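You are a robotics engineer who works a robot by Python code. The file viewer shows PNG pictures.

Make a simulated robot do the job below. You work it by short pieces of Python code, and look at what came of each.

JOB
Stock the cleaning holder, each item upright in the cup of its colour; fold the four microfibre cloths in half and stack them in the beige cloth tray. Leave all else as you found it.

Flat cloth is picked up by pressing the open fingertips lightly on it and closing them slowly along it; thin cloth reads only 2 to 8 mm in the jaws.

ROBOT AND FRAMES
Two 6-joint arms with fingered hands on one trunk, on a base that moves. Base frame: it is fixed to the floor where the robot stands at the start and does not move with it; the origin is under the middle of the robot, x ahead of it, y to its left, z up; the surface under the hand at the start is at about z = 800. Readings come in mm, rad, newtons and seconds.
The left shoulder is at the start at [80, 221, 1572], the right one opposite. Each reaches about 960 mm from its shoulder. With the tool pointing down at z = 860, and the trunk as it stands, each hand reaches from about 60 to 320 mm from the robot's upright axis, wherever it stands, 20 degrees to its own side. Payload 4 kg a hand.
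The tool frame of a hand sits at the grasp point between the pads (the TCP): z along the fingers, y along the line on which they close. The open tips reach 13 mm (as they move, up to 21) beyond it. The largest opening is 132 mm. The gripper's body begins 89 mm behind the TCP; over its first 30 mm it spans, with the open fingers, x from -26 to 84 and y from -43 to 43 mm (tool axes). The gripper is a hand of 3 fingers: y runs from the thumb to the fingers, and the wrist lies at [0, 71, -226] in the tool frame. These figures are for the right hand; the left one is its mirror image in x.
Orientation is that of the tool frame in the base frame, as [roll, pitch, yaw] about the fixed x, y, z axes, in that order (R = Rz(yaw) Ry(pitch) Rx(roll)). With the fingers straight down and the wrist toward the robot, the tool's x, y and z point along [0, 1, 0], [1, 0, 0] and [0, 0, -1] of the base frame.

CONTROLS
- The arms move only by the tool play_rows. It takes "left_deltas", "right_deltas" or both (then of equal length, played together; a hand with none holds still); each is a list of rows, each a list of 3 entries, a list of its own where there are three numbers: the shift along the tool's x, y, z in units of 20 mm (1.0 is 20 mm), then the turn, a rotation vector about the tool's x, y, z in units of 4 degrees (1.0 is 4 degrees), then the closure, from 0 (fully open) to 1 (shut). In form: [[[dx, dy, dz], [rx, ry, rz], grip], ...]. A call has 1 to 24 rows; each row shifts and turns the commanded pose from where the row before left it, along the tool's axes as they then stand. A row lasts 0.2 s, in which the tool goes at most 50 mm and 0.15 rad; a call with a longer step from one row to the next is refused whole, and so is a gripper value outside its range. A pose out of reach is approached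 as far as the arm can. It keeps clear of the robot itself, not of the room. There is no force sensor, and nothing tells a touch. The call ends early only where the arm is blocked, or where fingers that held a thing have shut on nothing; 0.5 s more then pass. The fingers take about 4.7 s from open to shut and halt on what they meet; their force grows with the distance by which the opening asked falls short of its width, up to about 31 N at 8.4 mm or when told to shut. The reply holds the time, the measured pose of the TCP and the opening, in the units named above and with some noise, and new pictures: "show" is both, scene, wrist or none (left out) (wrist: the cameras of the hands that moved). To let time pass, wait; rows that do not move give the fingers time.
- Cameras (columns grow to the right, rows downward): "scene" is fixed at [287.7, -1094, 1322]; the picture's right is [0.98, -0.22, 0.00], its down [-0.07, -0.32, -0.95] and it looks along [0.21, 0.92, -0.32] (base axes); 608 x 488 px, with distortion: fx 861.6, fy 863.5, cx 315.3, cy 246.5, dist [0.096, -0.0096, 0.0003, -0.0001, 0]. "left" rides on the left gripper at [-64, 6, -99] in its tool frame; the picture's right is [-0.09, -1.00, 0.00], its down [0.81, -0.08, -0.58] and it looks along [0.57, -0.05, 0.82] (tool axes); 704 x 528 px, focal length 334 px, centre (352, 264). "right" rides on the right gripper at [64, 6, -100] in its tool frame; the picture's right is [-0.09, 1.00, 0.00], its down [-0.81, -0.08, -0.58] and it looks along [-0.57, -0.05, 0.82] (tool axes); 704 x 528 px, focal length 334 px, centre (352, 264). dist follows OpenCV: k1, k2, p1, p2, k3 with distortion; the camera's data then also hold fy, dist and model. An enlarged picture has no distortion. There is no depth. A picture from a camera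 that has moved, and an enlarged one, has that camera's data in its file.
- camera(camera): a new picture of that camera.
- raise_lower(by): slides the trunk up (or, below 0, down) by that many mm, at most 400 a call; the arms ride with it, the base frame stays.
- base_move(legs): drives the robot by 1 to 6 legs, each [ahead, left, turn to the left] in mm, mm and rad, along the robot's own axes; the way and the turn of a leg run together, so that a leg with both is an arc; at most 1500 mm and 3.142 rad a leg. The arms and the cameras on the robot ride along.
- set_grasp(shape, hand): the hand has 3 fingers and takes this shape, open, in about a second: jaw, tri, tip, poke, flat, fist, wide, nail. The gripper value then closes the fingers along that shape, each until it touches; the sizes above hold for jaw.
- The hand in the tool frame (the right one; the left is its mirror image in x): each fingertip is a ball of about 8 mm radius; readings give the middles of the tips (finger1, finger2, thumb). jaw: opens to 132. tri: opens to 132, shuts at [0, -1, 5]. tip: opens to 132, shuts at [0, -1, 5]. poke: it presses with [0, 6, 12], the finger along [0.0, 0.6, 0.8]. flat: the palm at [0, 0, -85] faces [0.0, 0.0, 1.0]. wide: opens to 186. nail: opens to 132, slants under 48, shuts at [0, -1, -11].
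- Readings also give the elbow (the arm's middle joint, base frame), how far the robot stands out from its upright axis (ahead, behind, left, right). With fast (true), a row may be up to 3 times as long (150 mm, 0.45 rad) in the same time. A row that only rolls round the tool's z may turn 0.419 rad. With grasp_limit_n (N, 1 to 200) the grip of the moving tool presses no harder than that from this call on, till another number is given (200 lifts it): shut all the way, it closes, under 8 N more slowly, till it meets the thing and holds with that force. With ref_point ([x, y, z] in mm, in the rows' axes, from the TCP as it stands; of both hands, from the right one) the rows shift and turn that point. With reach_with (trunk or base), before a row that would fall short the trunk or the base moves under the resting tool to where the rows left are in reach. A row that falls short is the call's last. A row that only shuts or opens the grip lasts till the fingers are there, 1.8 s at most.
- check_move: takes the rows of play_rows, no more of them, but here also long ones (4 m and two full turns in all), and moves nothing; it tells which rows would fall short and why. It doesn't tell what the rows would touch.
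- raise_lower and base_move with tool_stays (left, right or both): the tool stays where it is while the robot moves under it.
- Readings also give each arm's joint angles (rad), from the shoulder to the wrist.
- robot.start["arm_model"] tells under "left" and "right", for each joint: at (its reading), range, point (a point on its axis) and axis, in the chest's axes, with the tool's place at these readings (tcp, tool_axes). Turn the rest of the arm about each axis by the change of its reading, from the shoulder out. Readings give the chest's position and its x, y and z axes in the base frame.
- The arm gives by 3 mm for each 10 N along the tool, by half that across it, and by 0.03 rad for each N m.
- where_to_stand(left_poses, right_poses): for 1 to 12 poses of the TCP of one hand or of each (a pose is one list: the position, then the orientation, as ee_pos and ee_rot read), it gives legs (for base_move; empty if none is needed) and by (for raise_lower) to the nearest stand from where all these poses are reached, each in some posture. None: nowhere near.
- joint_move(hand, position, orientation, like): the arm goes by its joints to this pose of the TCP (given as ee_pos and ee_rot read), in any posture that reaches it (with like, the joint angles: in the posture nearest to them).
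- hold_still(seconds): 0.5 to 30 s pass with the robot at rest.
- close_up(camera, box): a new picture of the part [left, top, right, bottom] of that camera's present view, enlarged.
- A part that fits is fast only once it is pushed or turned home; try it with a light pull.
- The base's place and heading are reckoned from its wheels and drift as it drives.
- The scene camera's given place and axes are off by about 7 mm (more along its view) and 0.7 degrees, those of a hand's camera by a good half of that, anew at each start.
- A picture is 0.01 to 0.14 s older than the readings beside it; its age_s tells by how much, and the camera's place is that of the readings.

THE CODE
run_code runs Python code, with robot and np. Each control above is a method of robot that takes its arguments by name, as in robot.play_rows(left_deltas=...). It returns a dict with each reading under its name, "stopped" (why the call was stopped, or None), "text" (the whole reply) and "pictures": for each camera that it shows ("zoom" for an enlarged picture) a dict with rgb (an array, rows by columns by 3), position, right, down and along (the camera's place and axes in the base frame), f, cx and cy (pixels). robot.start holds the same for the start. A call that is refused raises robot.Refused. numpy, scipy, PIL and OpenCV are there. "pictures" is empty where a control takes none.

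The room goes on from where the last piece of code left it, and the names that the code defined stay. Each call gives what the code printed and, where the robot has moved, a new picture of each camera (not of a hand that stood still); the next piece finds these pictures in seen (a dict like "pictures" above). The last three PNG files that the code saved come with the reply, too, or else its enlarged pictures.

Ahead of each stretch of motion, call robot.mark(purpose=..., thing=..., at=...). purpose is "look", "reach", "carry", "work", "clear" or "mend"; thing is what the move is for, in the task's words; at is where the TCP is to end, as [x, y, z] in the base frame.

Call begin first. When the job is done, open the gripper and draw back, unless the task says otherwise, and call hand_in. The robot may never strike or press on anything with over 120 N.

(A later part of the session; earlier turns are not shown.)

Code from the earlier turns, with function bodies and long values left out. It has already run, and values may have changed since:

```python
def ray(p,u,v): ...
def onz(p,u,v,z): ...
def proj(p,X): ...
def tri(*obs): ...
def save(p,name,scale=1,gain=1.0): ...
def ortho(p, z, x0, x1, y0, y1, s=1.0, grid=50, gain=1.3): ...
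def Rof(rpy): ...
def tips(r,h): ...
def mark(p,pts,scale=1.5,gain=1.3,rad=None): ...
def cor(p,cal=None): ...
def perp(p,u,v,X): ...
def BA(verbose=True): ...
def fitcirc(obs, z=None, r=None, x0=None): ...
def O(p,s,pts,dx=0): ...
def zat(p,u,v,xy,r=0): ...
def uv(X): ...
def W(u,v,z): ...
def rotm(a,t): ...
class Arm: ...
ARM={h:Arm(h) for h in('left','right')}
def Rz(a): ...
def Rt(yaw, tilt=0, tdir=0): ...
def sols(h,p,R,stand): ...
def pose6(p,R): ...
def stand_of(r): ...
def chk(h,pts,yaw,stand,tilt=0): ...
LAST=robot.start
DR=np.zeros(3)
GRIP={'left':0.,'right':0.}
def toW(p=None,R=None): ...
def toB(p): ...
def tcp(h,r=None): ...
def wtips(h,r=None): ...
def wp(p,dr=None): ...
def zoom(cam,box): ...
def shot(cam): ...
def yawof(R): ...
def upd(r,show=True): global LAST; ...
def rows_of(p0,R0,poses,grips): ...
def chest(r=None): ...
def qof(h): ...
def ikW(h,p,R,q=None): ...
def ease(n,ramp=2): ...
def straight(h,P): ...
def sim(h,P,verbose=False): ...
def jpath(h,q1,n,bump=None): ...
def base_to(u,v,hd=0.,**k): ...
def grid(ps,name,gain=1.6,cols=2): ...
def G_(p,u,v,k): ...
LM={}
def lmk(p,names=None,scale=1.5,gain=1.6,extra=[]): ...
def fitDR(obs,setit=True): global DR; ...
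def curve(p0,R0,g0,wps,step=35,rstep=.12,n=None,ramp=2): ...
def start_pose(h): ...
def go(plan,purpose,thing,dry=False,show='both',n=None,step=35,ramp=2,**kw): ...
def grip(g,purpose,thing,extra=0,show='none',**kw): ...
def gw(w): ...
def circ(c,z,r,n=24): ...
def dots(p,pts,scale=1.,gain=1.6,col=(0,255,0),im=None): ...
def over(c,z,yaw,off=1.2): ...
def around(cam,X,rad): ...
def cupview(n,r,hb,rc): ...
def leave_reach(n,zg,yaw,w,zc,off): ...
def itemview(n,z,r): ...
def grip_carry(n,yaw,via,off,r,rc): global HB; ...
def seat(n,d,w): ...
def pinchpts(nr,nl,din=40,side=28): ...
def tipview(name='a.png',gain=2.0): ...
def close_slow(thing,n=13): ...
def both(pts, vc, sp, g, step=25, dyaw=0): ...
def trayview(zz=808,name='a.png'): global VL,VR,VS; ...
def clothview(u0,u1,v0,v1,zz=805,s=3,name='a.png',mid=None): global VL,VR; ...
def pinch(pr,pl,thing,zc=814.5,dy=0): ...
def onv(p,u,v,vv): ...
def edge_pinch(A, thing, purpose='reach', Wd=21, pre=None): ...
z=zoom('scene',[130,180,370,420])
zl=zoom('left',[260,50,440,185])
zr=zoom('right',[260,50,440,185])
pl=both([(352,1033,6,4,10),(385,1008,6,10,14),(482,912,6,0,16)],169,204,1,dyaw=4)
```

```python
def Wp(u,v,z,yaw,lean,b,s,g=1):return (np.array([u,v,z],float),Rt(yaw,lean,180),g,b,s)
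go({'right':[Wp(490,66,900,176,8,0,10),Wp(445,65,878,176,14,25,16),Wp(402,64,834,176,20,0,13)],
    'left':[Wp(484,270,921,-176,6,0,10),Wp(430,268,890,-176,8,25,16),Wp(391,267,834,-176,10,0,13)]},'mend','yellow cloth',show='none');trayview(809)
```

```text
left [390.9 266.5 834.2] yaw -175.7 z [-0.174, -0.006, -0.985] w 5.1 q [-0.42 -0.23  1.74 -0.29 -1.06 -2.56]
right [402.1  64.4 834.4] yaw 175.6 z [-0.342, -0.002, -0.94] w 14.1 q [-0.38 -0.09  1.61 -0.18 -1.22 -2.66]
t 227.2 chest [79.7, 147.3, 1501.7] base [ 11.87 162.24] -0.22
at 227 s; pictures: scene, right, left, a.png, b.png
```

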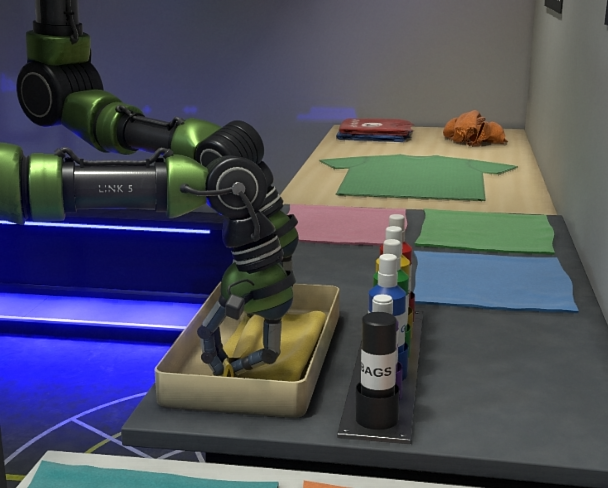

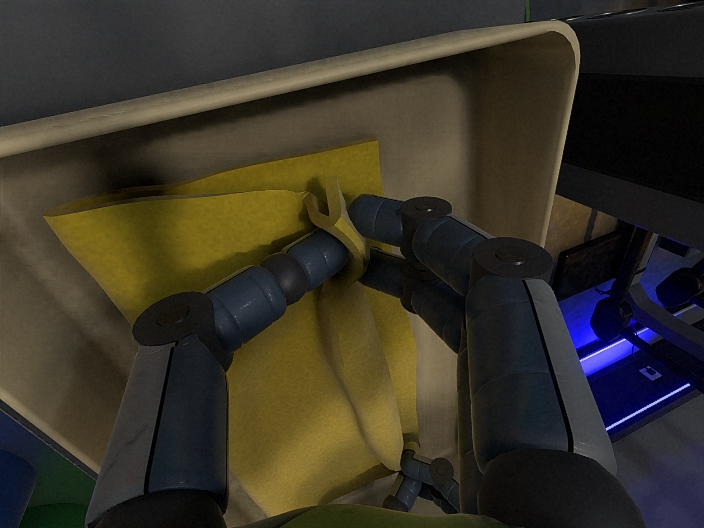

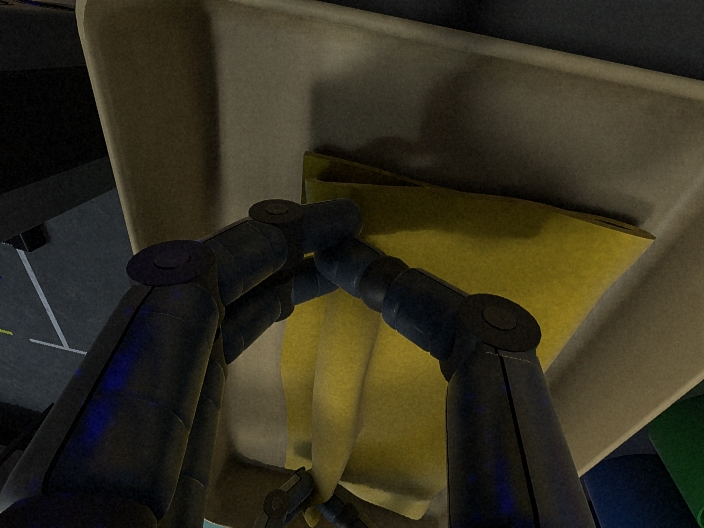

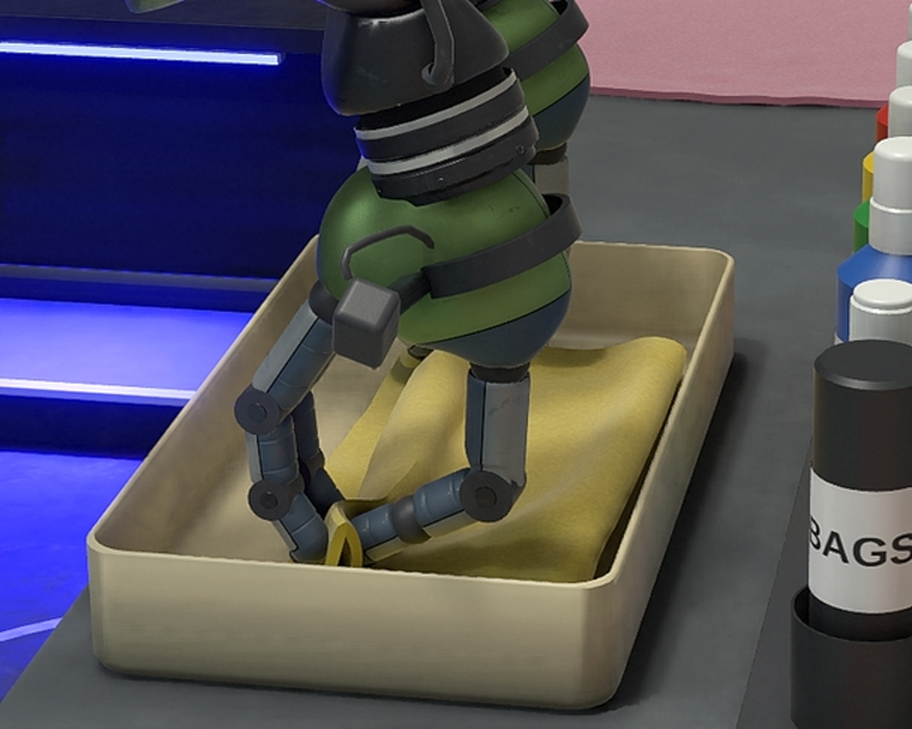

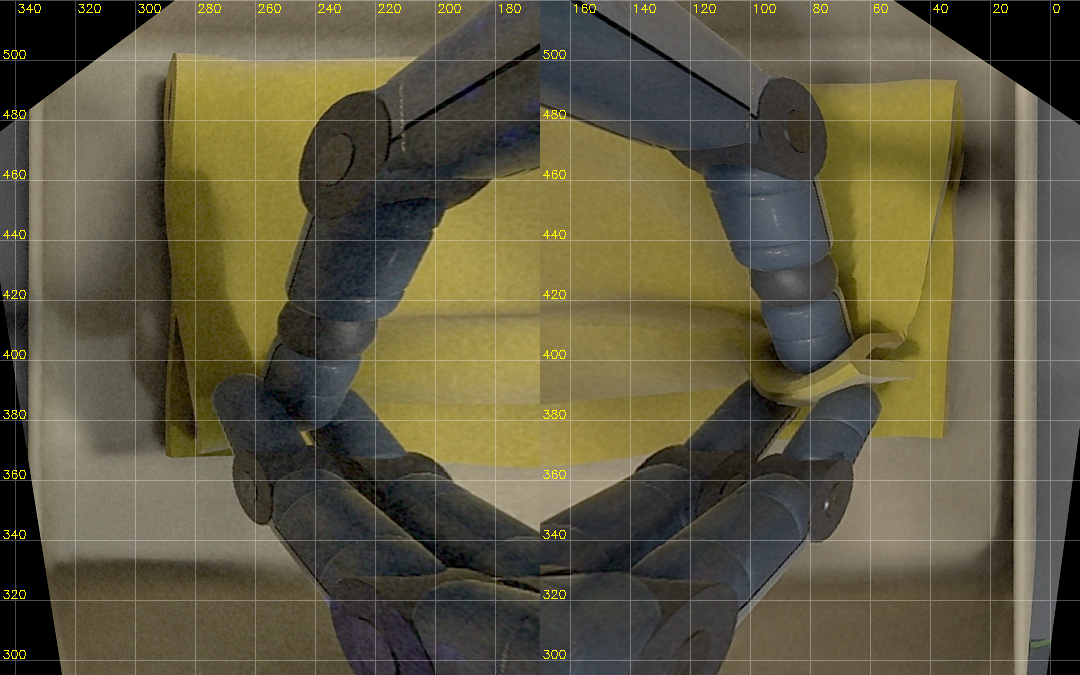

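```python
import inspect
print(tcp('left'),tcp('right'),GRIP,DR)
```

```text
(array([390.92, 266.51, 834.2 ]), array([[ 0.07, -0.98, -0.17],
       [-1.  , -0.07, -0.01],
       [-0.01,  0.17, -0.98]])) (array([402.1 ,  64.36, 834.4 ]), array([[-0.07, -0.94, -0.34],
       [-1.  ,  0.07, -0.  ],
       [ 0.03,  0.34, -0.94]])) {'left': 1.0, 'right': 1.0} [-6.75 -3.2  -0.  ]
at 227 s; pictures: none, as the robot has not moved
```

```python
grip({'left':gw(22),'right':gw(22)},'clear','yellow cloth')
go(both([(400,862,8,15,14),(415,925,0,0,26)],166,204,gw(23),dyaw=3),'clear','yellow cloth',show='none')
trayview(810)
```

```text
left [391.1 266.4 834.3] yaw -175.7 z [-0.174, -0.006, -0.985] w 20.8 q [-0.42 -0.23  1.74 -0.29 -1.06 -2.56]
right [402.   64.2 834.1] yaw 175.6 z [-0.342, -0.002, -0.94] w 21.4 q [-0.38 -0.09  1.61 -0.18 -1.22 -2.66]
t 228.4 chest [79.6, 147.3, 1501.7] base [ 11.87 162.24] -0.22
left [414.8 267.7 924.7] yaw -177.1 z [-0.007, 0.003, -1.0] w 22.1 q [-0.44 -0.27  2.02 -0.34 -1.14 -2.6 ]
right [414.9  63.7 924.9] yaw 176.8 z [0.0, -0.0, -1.0] w 21.8 q [-0.47 -0.27  2.01 -0.36 -1.14 -2.57]
t 230.5 chest [79.2, 147.3, 1501.7] base [ 11.87 162.24] -0.22
at 230 s; pictures: scene, right, left, a.png, b.png
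```

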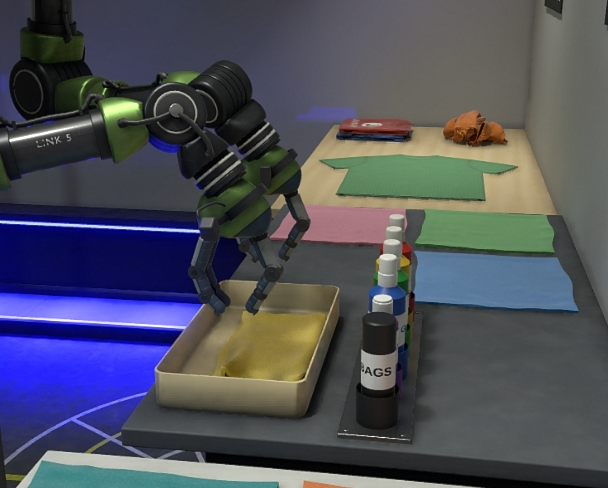

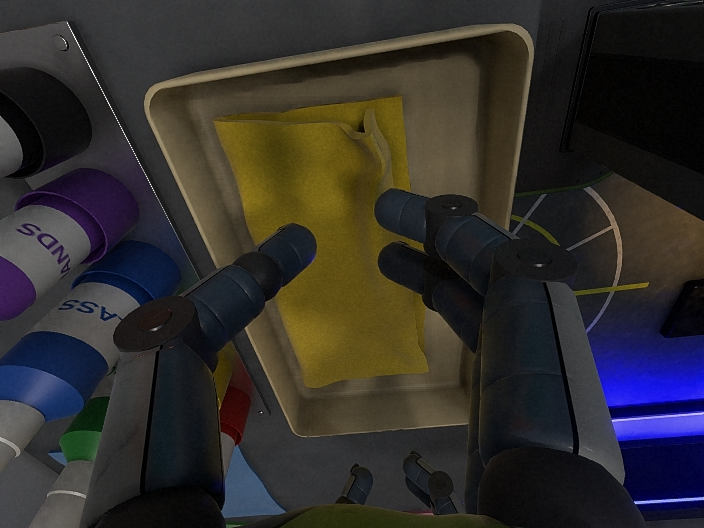

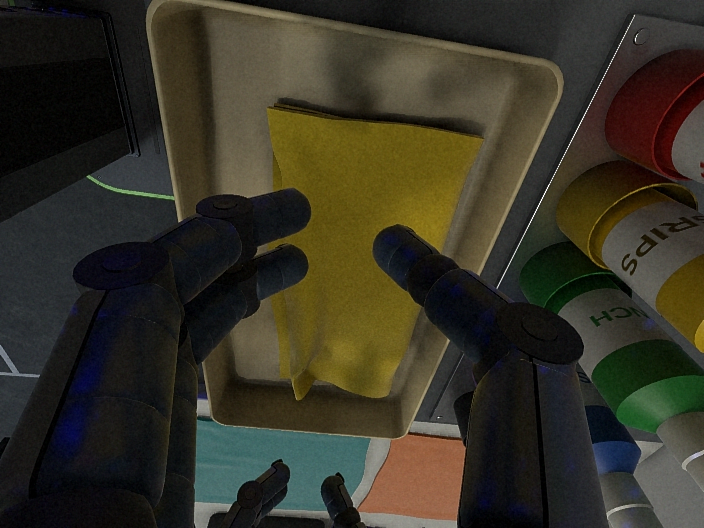

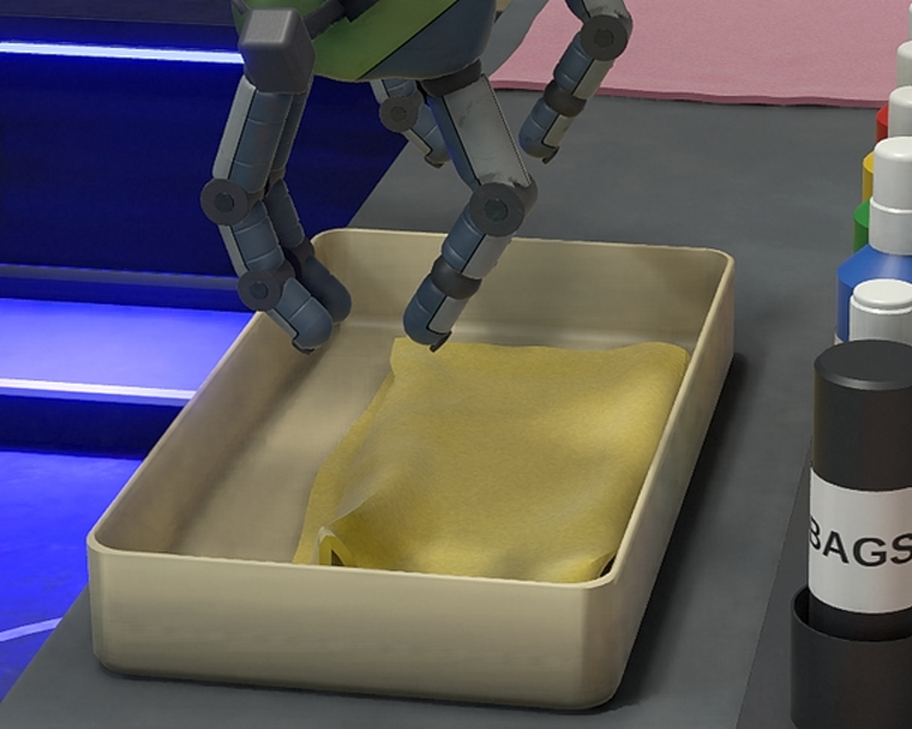

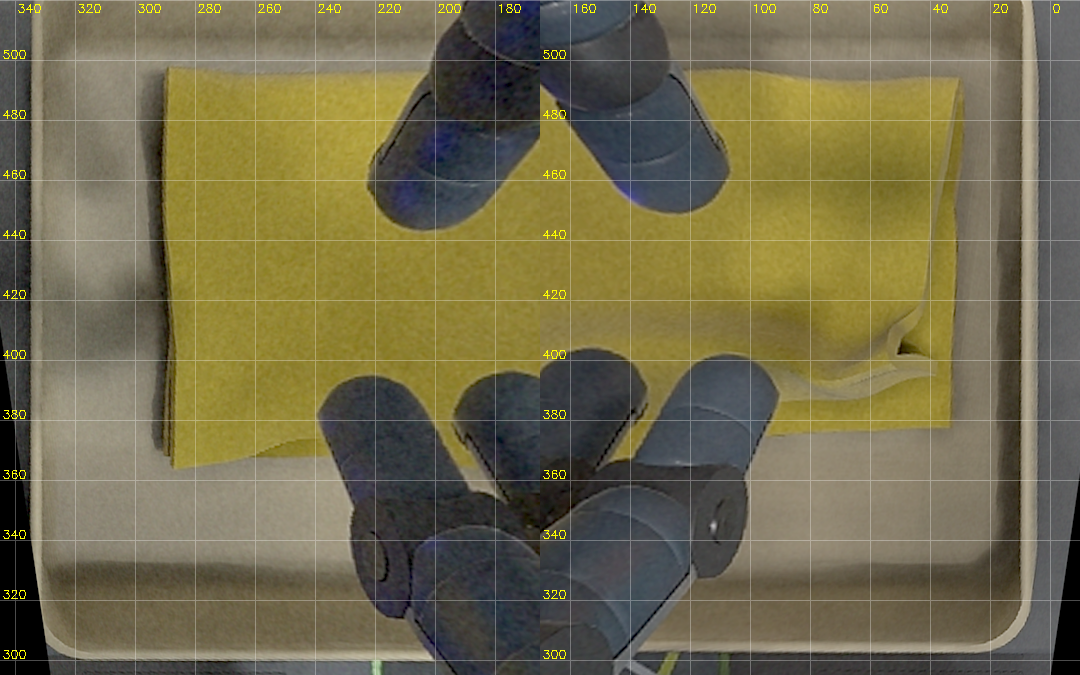

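```python
a=zoom('right',[300,70,460,190]);b=zoom('left',[230,320,390,440]);c=zoom('scene',[200,320,300,400])
grid([a,b],'a.png',2.0);save(c['rgb'],'b.png',1.0,1.3)
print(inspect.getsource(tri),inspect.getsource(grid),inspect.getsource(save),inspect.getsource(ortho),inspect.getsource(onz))
```

```text
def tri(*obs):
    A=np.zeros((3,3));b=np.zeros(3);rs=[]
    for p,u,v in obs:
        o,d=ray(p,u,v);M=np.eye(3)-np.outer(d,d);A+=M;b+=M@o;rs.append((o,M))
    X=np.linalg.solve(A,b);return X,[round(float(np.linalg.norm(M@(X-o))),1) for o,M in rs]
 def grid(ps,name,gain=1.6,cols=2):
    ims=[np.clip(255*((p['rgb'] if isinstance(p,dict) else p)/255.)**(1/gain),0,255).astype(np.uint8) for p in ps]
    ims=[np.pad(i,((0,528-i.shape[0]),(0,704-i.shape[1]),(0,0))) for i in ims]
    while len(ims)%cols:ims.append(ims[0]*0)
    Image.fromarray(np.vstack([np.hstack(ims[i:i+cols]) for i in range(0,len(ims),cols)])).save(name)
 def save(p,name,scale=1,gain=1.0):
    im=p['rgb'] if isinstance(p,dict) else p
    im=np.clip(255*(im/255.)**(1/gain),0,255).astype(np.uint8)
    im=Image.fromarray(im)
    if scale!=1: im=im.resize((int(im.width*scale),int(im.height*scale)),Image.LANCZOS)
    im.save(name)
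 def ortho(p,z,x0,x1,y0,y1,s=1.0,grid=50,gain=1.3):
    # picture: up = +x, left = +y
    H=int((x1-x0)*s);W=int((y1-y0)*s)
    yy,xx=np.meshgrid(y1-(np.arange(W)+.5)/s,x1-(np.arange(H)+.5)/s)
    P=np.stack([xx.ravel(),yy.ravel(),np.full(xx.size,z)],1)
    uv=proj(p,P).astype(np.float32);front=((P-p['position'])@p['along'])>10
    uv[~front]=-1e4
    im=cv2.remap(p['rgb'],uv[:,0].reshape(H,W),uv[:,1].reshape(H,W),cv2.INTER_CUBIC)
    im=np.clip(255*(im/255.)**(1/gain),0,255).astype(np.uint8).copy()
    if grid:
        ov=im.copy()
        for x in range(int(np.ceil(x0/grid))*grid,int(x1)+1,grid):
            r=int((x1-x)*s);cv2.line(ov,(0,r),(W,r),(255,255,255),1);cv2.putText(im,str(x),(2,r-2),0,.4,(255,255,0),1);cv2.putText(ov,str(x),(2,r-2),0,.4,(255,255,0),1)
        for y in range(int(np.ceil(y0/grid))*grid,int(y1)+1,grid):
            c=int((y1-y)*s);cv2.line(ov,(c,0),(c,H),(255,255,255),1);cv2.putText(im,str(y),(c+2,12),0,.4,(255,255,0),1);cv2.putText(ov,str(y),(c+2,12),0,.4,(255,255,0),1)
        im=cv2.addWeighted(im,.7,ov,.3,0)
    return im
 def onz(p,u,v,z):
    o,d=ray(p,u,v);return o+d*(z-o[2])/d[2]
at 230 s; pictures: a.png, b.png
```

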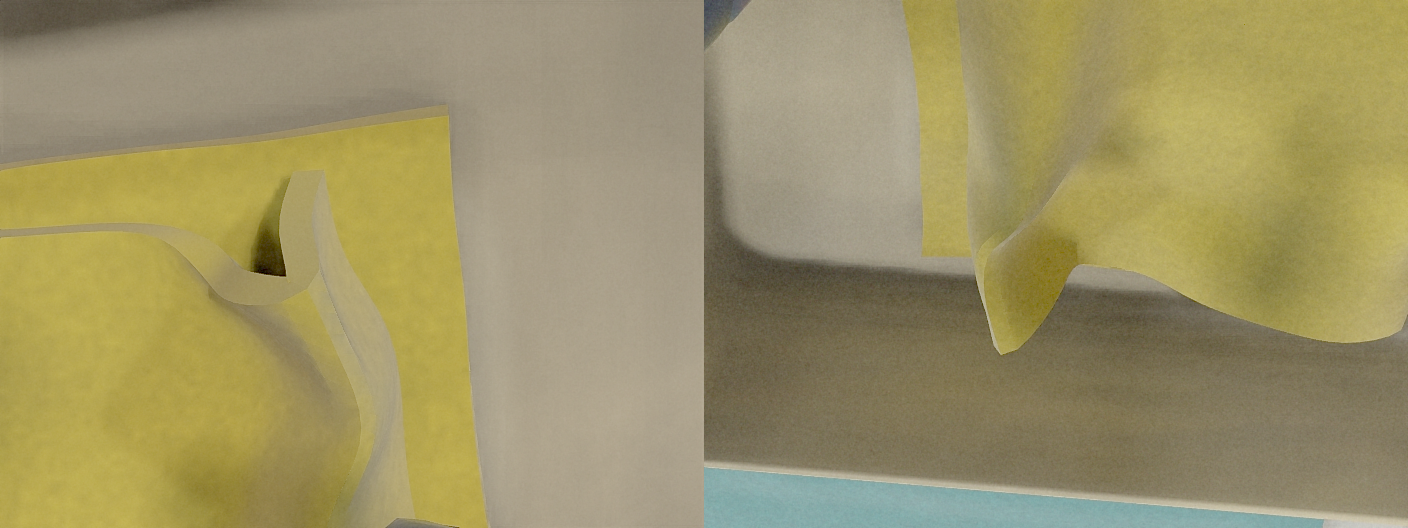

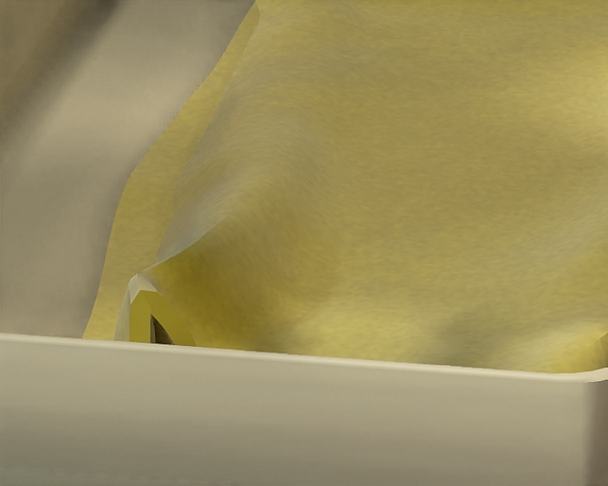

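```python
A,B,C=wp(a),wp(b),wp(c)
print('peak',tri((A,300,297),(B,1001-704,352),(C,137,276)))
print('peak AC',tri((A,300,297),(C,137,276)),'AB',tri((A,300,297),(B,1001-704,352)))
print('foot',onz(A,310,172,809),'bottom corner',onz(A,447,112,806),onz(B,922-704,255,806))
print('foot tri',tri((A,326,172),(B,972-704,262)))
print('base far leg',tri((A,170,238),(B,1085-704,265)))
```

```text
peak (array([399.35,  46.36, 845.19]), [1.4, 1.2, 1.6])
peak AC (array([399.73,  44.43, 847.74]), [0.7, 0.7]) AB (array([399.81,  45.78, 843.43]), [0.5, 0.5])
foot [396.44  38.25 809.  ] bottom corner [376.76  33.96 806.  ] [376.33  23.9  806.  ]
foot tri (array([391.91,  37.35, 816.17]), [2.6, 2.6])
base far leg (array([415.79,  42.14, 817.67]), [0.8, 0.8])
at 230 s; pictures: none, as the robot has not moved
```

```python
pl={'right':[Wp(368,57,872,177,0,14,24,1),Wp(366,57,844,177,0,5,14,1),Wp(400,57,842,177,-2,8,12),Wp(421,57,832,177,-4,6,10),Wp(433,57,826.5,177,-6,5,9),Wp(456,57,826.5,177,-8,3,10),Wp(456,58,860,177,-6,14,18),Wp(425,62,925,177,0,0,28,gw(10))]}
go(pl,'work','yellow cloth',show='none')
trayview(810)
```

```text
left [414.9 267.5 925.1] yaw -177.1 z [-0.007, 0.003, -1.0] w 22.1 q [-0.44 -0.27  2.02 -0.34 -1.14 -2.6 ]
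right [425.1  62.3 925.5] yaw 177.1 z [-0.0, 0.007, -1.0] w 9.6 q [-0.44 -0.25  1.99 -0.34 -1.13 -2.6 ]
t 235.6 chest [79.3, 147.3, 1501.7] base [ 11.87 162.24] -0.22
at 236 s; pictures: scene, right, a.png, b.png
```

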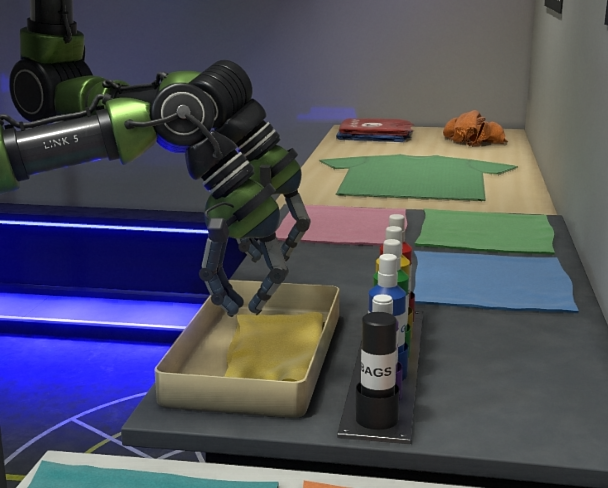

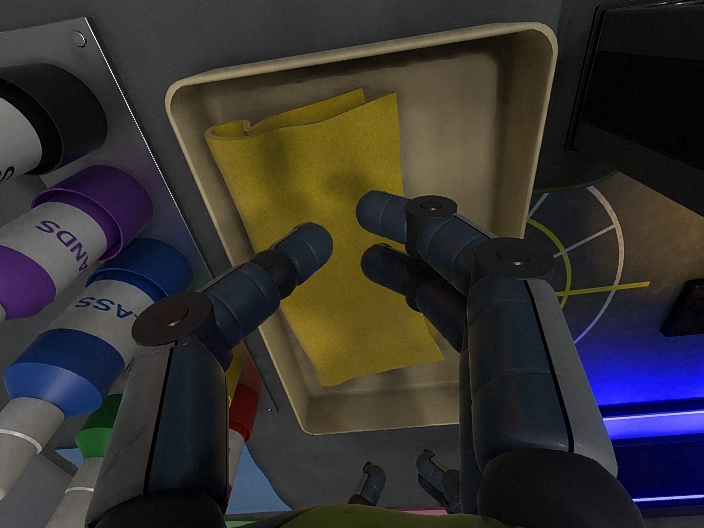

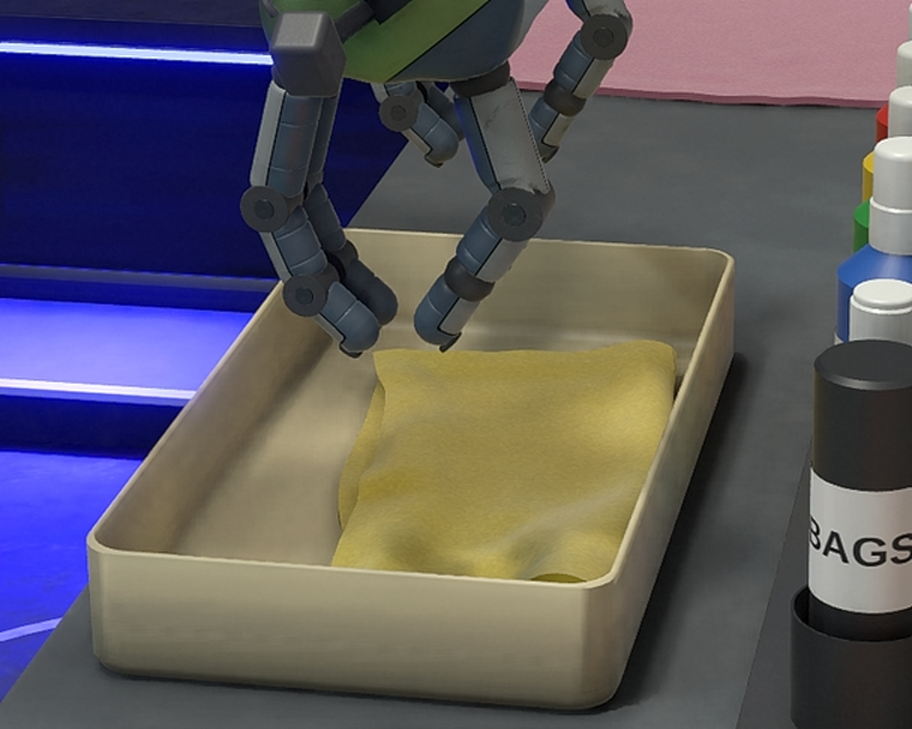

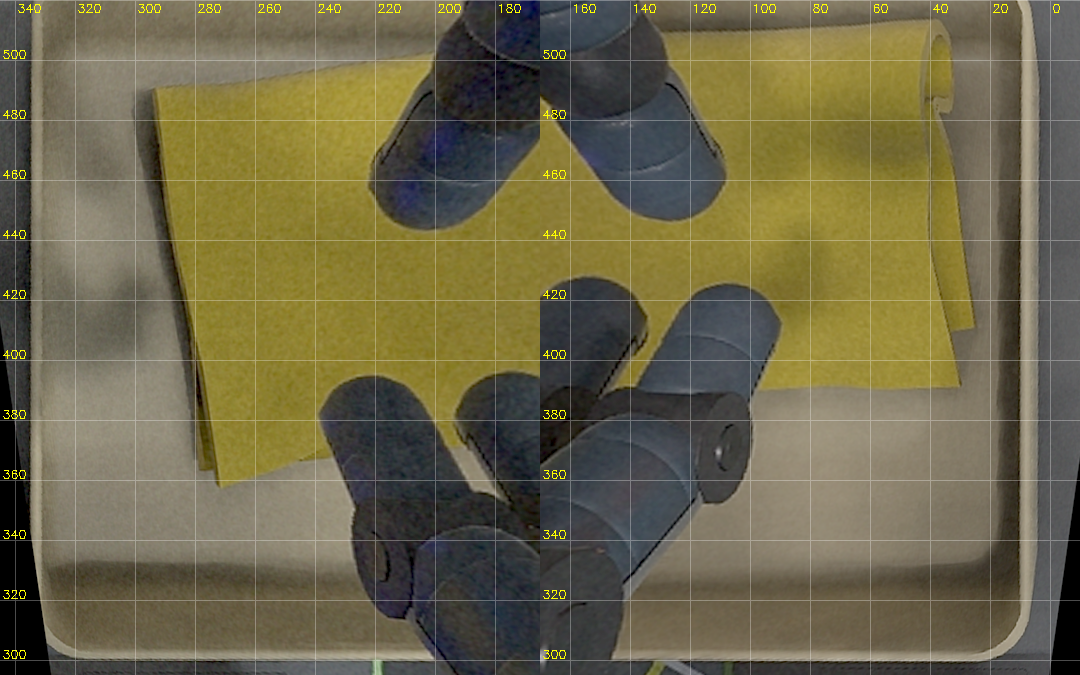

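```python
c0,C0=chest();print(c0,LAST['stands out'],LAST['trunk travel left (down, up)'])
def reach(h,u,v,z,yaw,lean,du,dv,cz):
    c=c0+[du,dv,cz-c0[2]]
    q,ok=ARM[h].ik(C0.T@(np.array([u,v,z],float)-c),C0.T@Rt(yaw,lean,180),qof(h))
    return round(float(ARM[h].margin(q).min()),2) if ok else -1, q
for u0 in (12,40,60,80):
  for cz in (1500,1470,1440,1410):
    out=[]
    for (u,z,l) in ((730,814,0),(730,1000,0),(350,1000,0),(350,930,0),(460,850,12),(435,814,0)):
        m,q=reach('right',u,64,z,180,l,u0-11.9,4,cz);out.append(m)
    print(u0,cz,out,reach('right',730,64,814,180,0,u0-11.9,4,cz)[1].round(2))
```

```text
[  13.9   162.81 1501.7 ] [470.0, 290.0, 320.0, 320.0] [-754.0, 86.0]
12 1500 [-1, 0.09, 0.24, 0.42, 0.23, 0.43] [-0.21  0.69  0.43 -0.19 -0.45 -2.82]
12 1470 [-1, 0.08, 0.17, 0.34, 0.21, 0.39] [-0.21  0.87  0.12 -0.39 -0.33 -2.61]
12 1440 [0.21, 0.07, 0.1, 0.26, 0.2, 0.36] [-0.21  0.68  0.6  -0.23 -0.61 -2.79]
12 1410 [0.16, 0.06, 0.04, 0.19, 0.18, 0.33] [-0.21  0.63  0.79 -0.19 -0.74 -2.84]
40 1500 [0.18, 0.1, 0.19, 0.38, 0.26, 0.49] [-0.22  0.78  0.21 -0.43 -0.33 -2.56]
40 1470 [0.24, 0.08, 0.12, 0.3, 0.24, 0.45] [-0.22  0.6   0.66 -0.25 -0.58 -2.77]
40 1440 [0.19, 0.07, 0.05, 0.22, 0.22, 0.41] [-0.22  0.54  0.84 -0.21 -0.71 -2.82]
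40 1410 [0.15, 0.06, -1, 0.14, 0.21, 0.38] [-0.22  0.51  0.98 -0.19 -0.82 -2.85]
60 1500 [0.29, 0.1, 0.16, 0.36, 0.28, 0.53] [-0.23  0.57  0.61 -0.29 -0.51 -2.71]
60 1470 [0.22, 0.08, 0.09, 0.27, 0.26, 0.49] [-0.23  0.5   0.82 -0.24 -0.65 -2.78]
60 1440 [0.18, 0.07, 0.02, 0.19, 0.24, 0.45] [-0.23  0.46  0.97 -0.21 -0.76 -2.82]
60 1410 [0.16, 0.06, -1, 0.11, 0.23, 0.42] [-0.23  0.44  1.09 -0.19 -0.86 -2.85]
80 1500 [0.27, 0.1, 0.14, 0.33, 0.31, 0.59] [-0.24  0.47  0.78 -0.27 -0.58 -2.74]
80 1470 [0.22, 0.09, 0.06, 0.25, 0.29, 0.54] [-0.24  0.42  0.95 -0.23 -0.7  -2.79]
80 1440 [0.18, 0.08, -1, 0.17, 0.27, 0.5] [-0.24  0.39  1.08 -0.21 -0.8  -2.82]
80 1410 [0.16, 0.06, -1, 0.09, 0.25, 0.46] [-0.24  0.38  1.19 -0.19 -0.9  -2.84]
at 236 s; pictures: none, as the robot has not moved
```

```python
robot.mark(purpose='reach',thing='blue cloth',at=toB((732,430,815)).round(1).tolist())
r=base_to(50,531)
print(r['text'][:600])
```

```text
leg [ 37.41 368.83] 0.0039026379050645654
left [455.2 625.3 925.7] yaw -177.5 z [-0.007, 0.005, -1.0] w 22.1 q [-0.44 -0.27  2.02 -0.34 -1.14 -2.6 ]
right [464.2 419.7 925.2] yaw 176.7 z [0.002, 0.005, -1.0] w 9.6 q [-0.45 -0.24  1.99 -0.34 -1.13 -2.6 ]
t 238.1 chest [245.8, 467.8, 1501.7] base [ 53.57 526.7 ] -0.68
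time_s: 238.1
left_ee_pos: [658.0, 418.9, 925.7]
left_ee_rot: [3.135, 0.005, -1.897]
left_gripper_width: 22.1
left_shape: jaw
left_fingertips: [[-12.0, 19.2, 4.8], [11.9, 19.4, 5.0], [0.2, -21.3, 3.1]]
left_joint angles: [-0.442, -0.274, 0.0, 2.016, -0.344, -1.138, -2.599]
left_elbow: [358.0, 694.0, 1131.0]
right_ee_pos: [592.0, 223.9, 925.2]
right_ee_rot: [-3.14, 0.005, -1.998]
right_gripper_width: 9.6
right_shape: jaw
right_fingertips: [[11.7, 12.7, 4.2], [-12.3, 12.9, 4.0], [0.2, -14.6, 3.6]]
right_joint angles: [-0.445, -0.244, 0.0, 1.991, -0.34, -1.131, -2.601]
right_elbow: [185.0, 233.0,
at 238 s; pictures: scene, right, left
```

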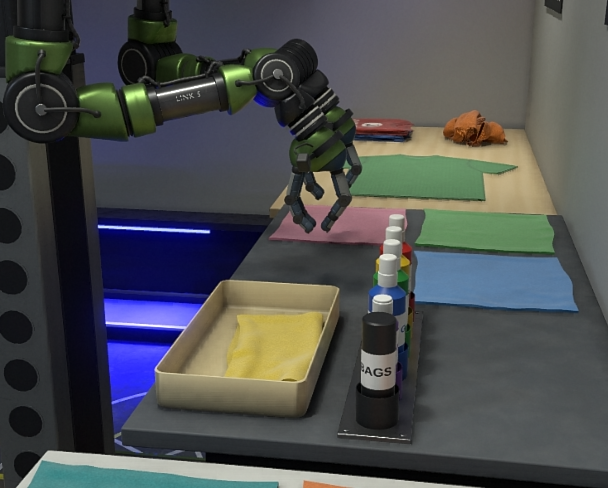

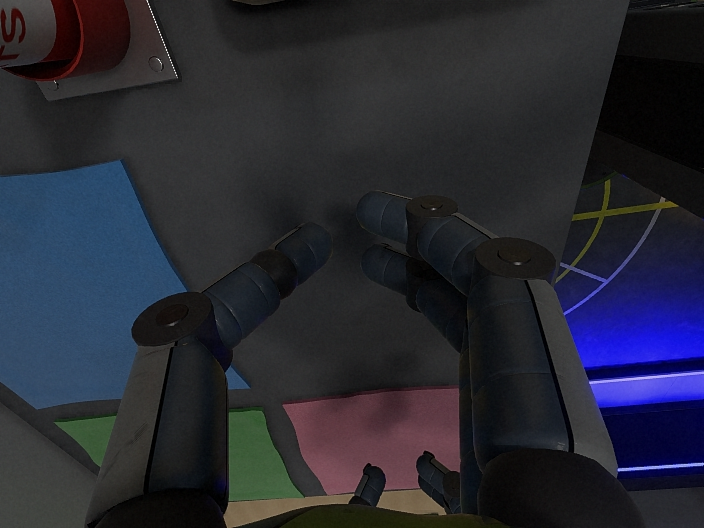

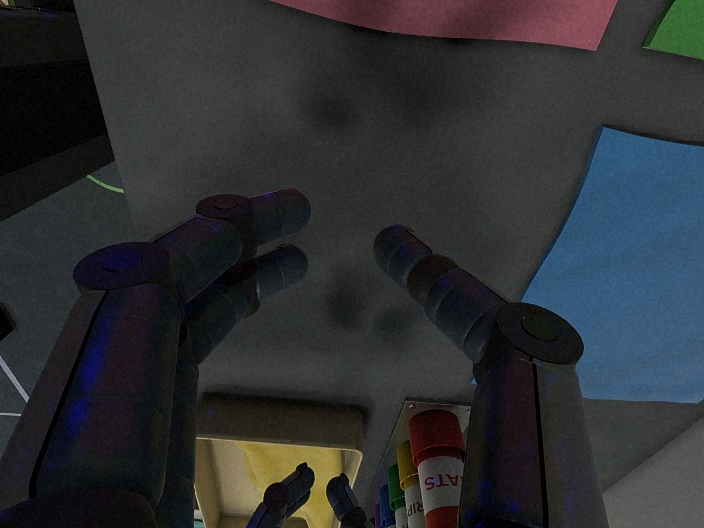

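```python
R_,L_=shot('right'),shot('left')
fitDR([(R_,156,64,LM['screwC']),(R_,178,79,LM['plC']),(R_,121,160,LM['blu_nr']),(R_,249,388,LM['blu_nl']),(R_,283,404,LM['pnk_fr']),(L_,603,127,LM['blu_nl']),(L_,597,50,LM['pnk_fr']),(L_,645,47,LM['grn_nr']),(L_,412,405,LM['screwC'])])
print(tcp('right')[0],tcp('left')[0])
pl=both([(560,945,0,40),(690,940,0,35),(729,885,0,0,25)],533.5,207,gw(23),step=45,dyaw=2)
C=go(pl,'reach','blue cloth',dry=True)
```

```text
DR [-6.36 -7.75] 0.22 res [0.48 1.52 1.28 0.52 1.29 1.19 1.12 2.78 1.23]
[461.49 418.54 925.2 ] [450.99 624.13 925.7 ]
right rows 11 bad [] margin 0.22
left rows 11 bad [] margin 0.15
at 238 s; pictures: scene
```

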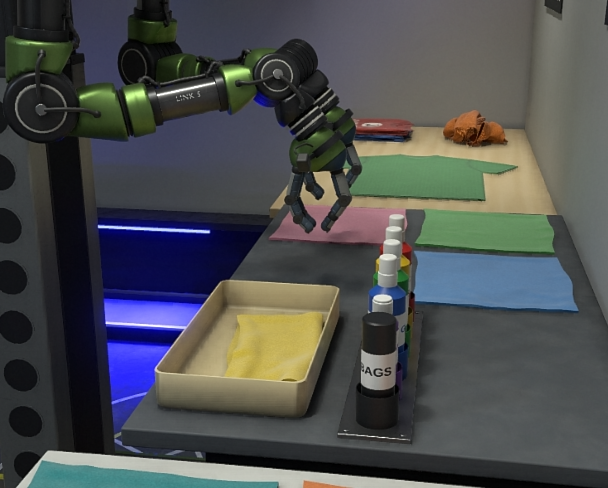

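```python
pl=both([(560,940,0,40),(685,935,0,35),(729,895,0,0,25)],533.5,207,gw(23),step=45,dyaw=2)
go(pl,'reach','blue cloth',show='none')
clothview(590,900,385,685,zz=805,s=3)
```

```text
left [729.4 640.3 894.7] yaw -177.8 z [-0.001, -0.004, -1.0] w 22.1 q [-0.19  0.45  1.06 -0.2  -0.83 -2.82]
right [729.5 432.6 894.8] yaw 178.1 z [-0.002, -0.007, -1.0] w 22.7 q [-0.26  0.48  1.02 -0.25 -0.83 -2.75]
t 240.7 chest [251.1, 470.2, 1501.7] base [ 50.29 523.18] -0.27
at 241 s; pictures: scene, right, left, a.png
```

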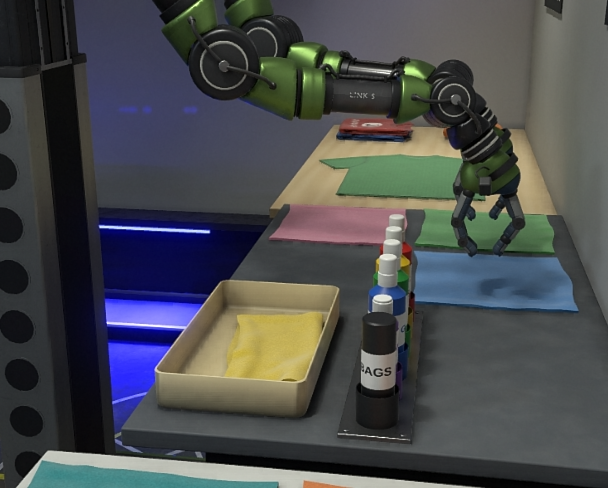

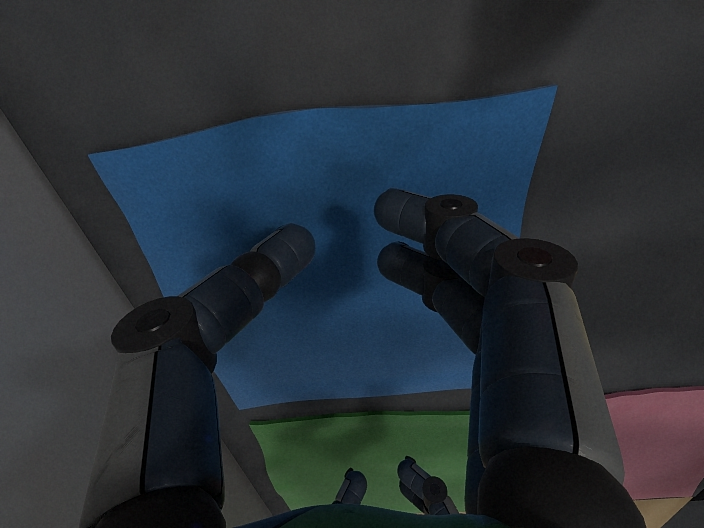

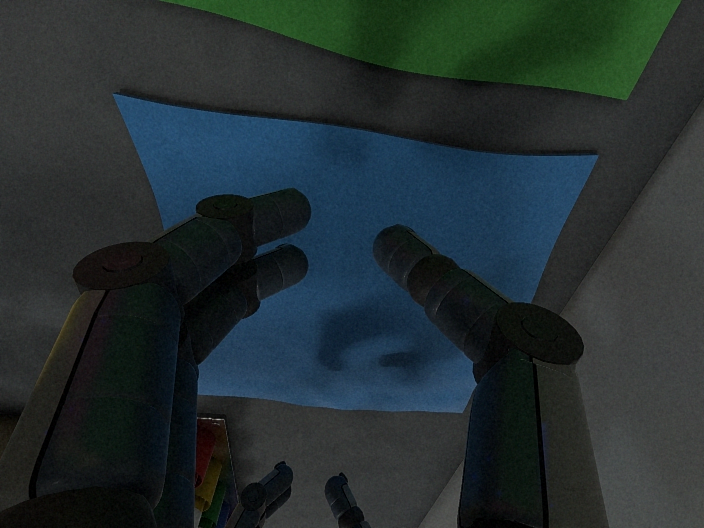

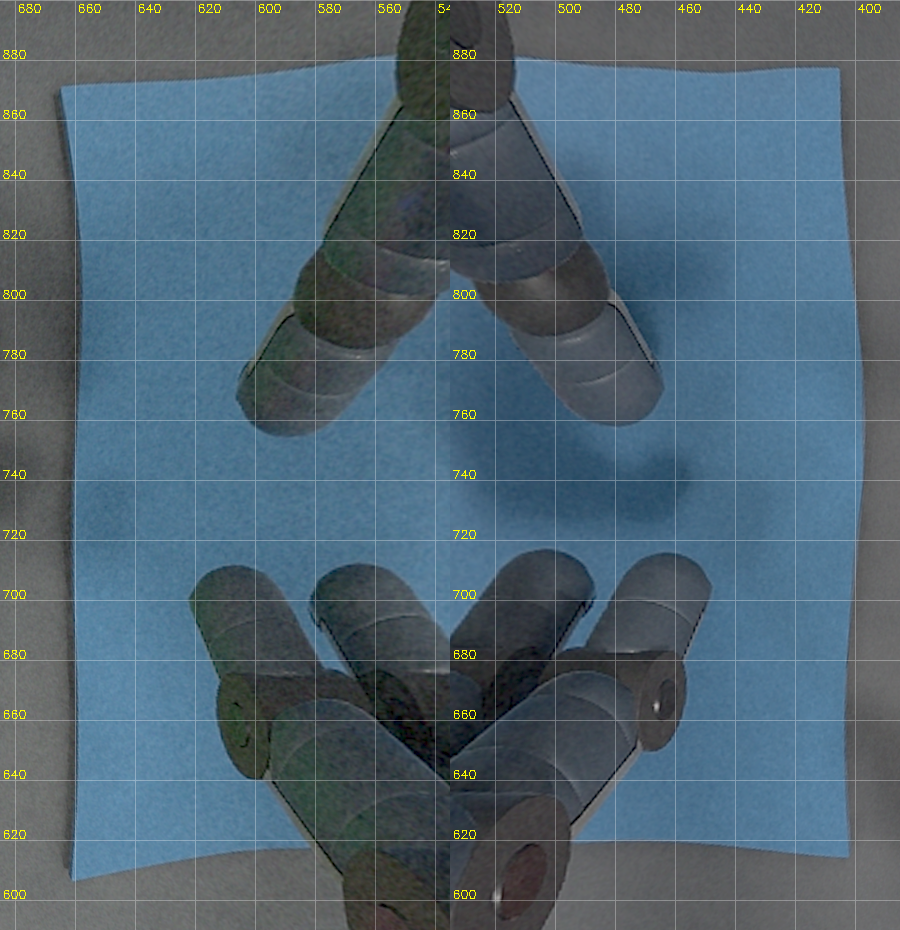

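```python
edge_pinch({'right':((734.5,425),814.5,0,179,0),'left':((730.5,633),814.5,0,183,0)},'blue cloth',Wd=24)
tipview()
```

```text
left [731.4 632.1 816.6] yaw -177.4 z [0.004, 0.0, -1.0] w 23.7 q [-0.21  0.59  0.57 -0.35 -0.51 -2.64]
right [735.9 425.4 816.8] yaw 178.6 z [0.006, 0.003, -1.0] w 24.3 q [-0.24  0.66  0.46 -0.38 -0.45 -2.6 ]
t 242.9 chest [248.6, 470.8, 1501.9] base [ 50.2  523.15] -0.27
left [730.8 632.5 814.7] yaw -177.4 z [0.002, -0.002, -1.0] w 4.2 q [-0.21  0.59  0.57 -0.35 -0.5  -2.64]
right [736.2 426.5 815.8] yaw 178.6 z [0.006, 0.005, -1.0] w 6.1 q [-0.24  0.65  0.46 -0.38 -0.45 -2.6 ]
t 245.3 chest [249.7, 470.7, 1501.7] base [ 47.58 520.82] -0.04
[[11.2, 4.9, 2.6], [-12.7, 6.8, 2.2], [-0.5, -1.7, -1.7]] [[-12.0, 1.4, 2.2], [11.8, 5.6, 1.9], [-0.2, -1.0, -0.5]]
at 245 s; pictures: scene, right, left, a.png
```

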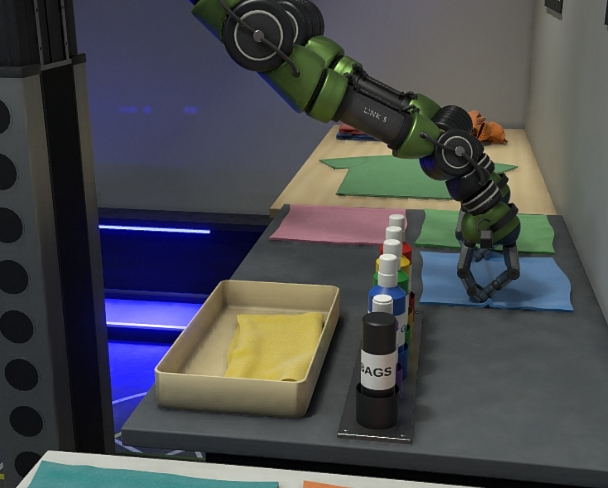

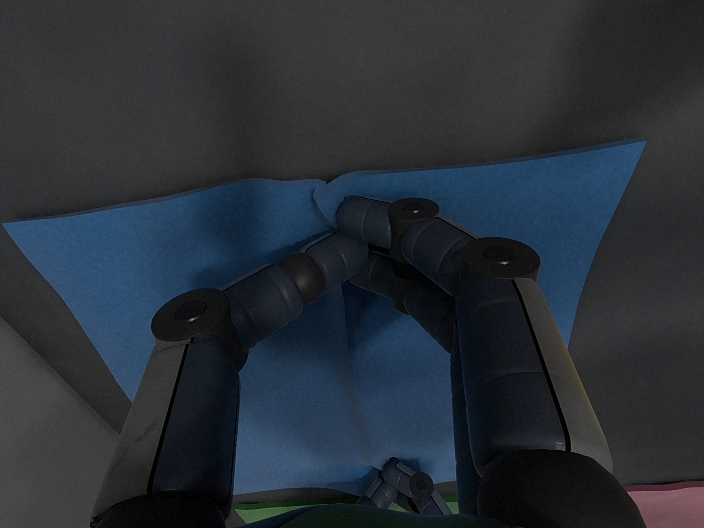

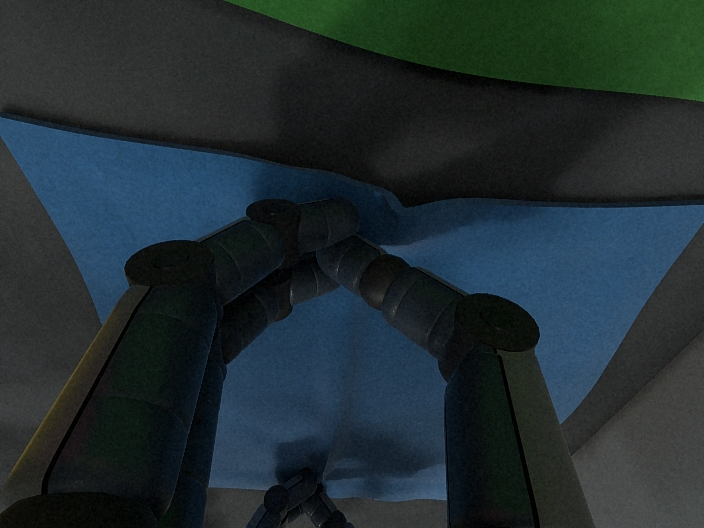

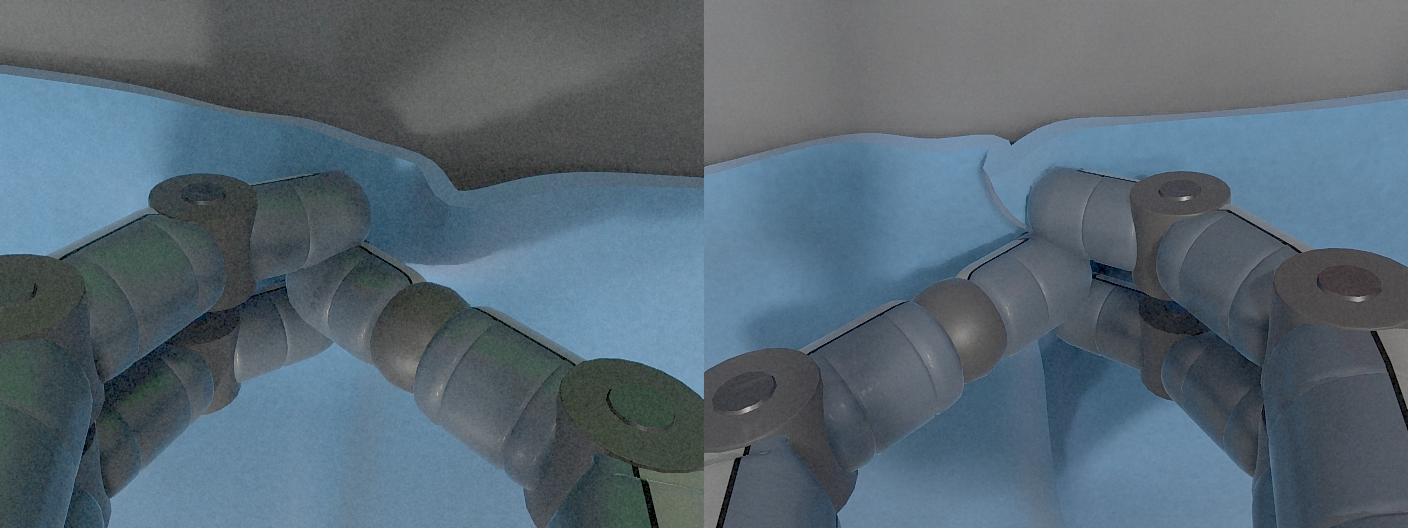

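```python
go({'right':[Wp(735,425.5,838,179,0,0,9)],'left':[Wp(730.5,633,838,183,0,0,9)]},'carry','blue cloth',show='none')
print(LAST['right_fingertips'],LAST['left_fingertips'])
tipview()
c=zoom('scene',[400,230,600,330]);save(c['rgb'],'b.png',1.2,1.3)
```

```text
STOPPED stopped in row 4 (left hand): the held thing left the tool; the commanded pose is now the measured one
left [730.7 633.  837. ] yaw -176.9 z [-0.002, 0.007, -1.0] w 0.0 q [-0.21  0.53  0.76 -0.3  -0.63 -2.69]
right [734.1 424.8 836.1] yaw 179.2 z [-0.006, 0.003, -1.0] w 2.6 q [-0.23  0.56  0.69 -0.28 -0.59 -2.72]
t 246.8 chest [251.4, 470.0, 1501.7] base [ 47.61 520.72] -0.04
[[12.1, 3.8, 2.0], [-12.3, 4.2, 3.2], [-0.8, -0.7, -1.2]] [[-11.7, 1.0, 3.6], [12.2, 3.6, 4.7], [0.2, -1.6, 0.8]]
at 247 s; pictures: scene, right, left, a.png, b.png
```

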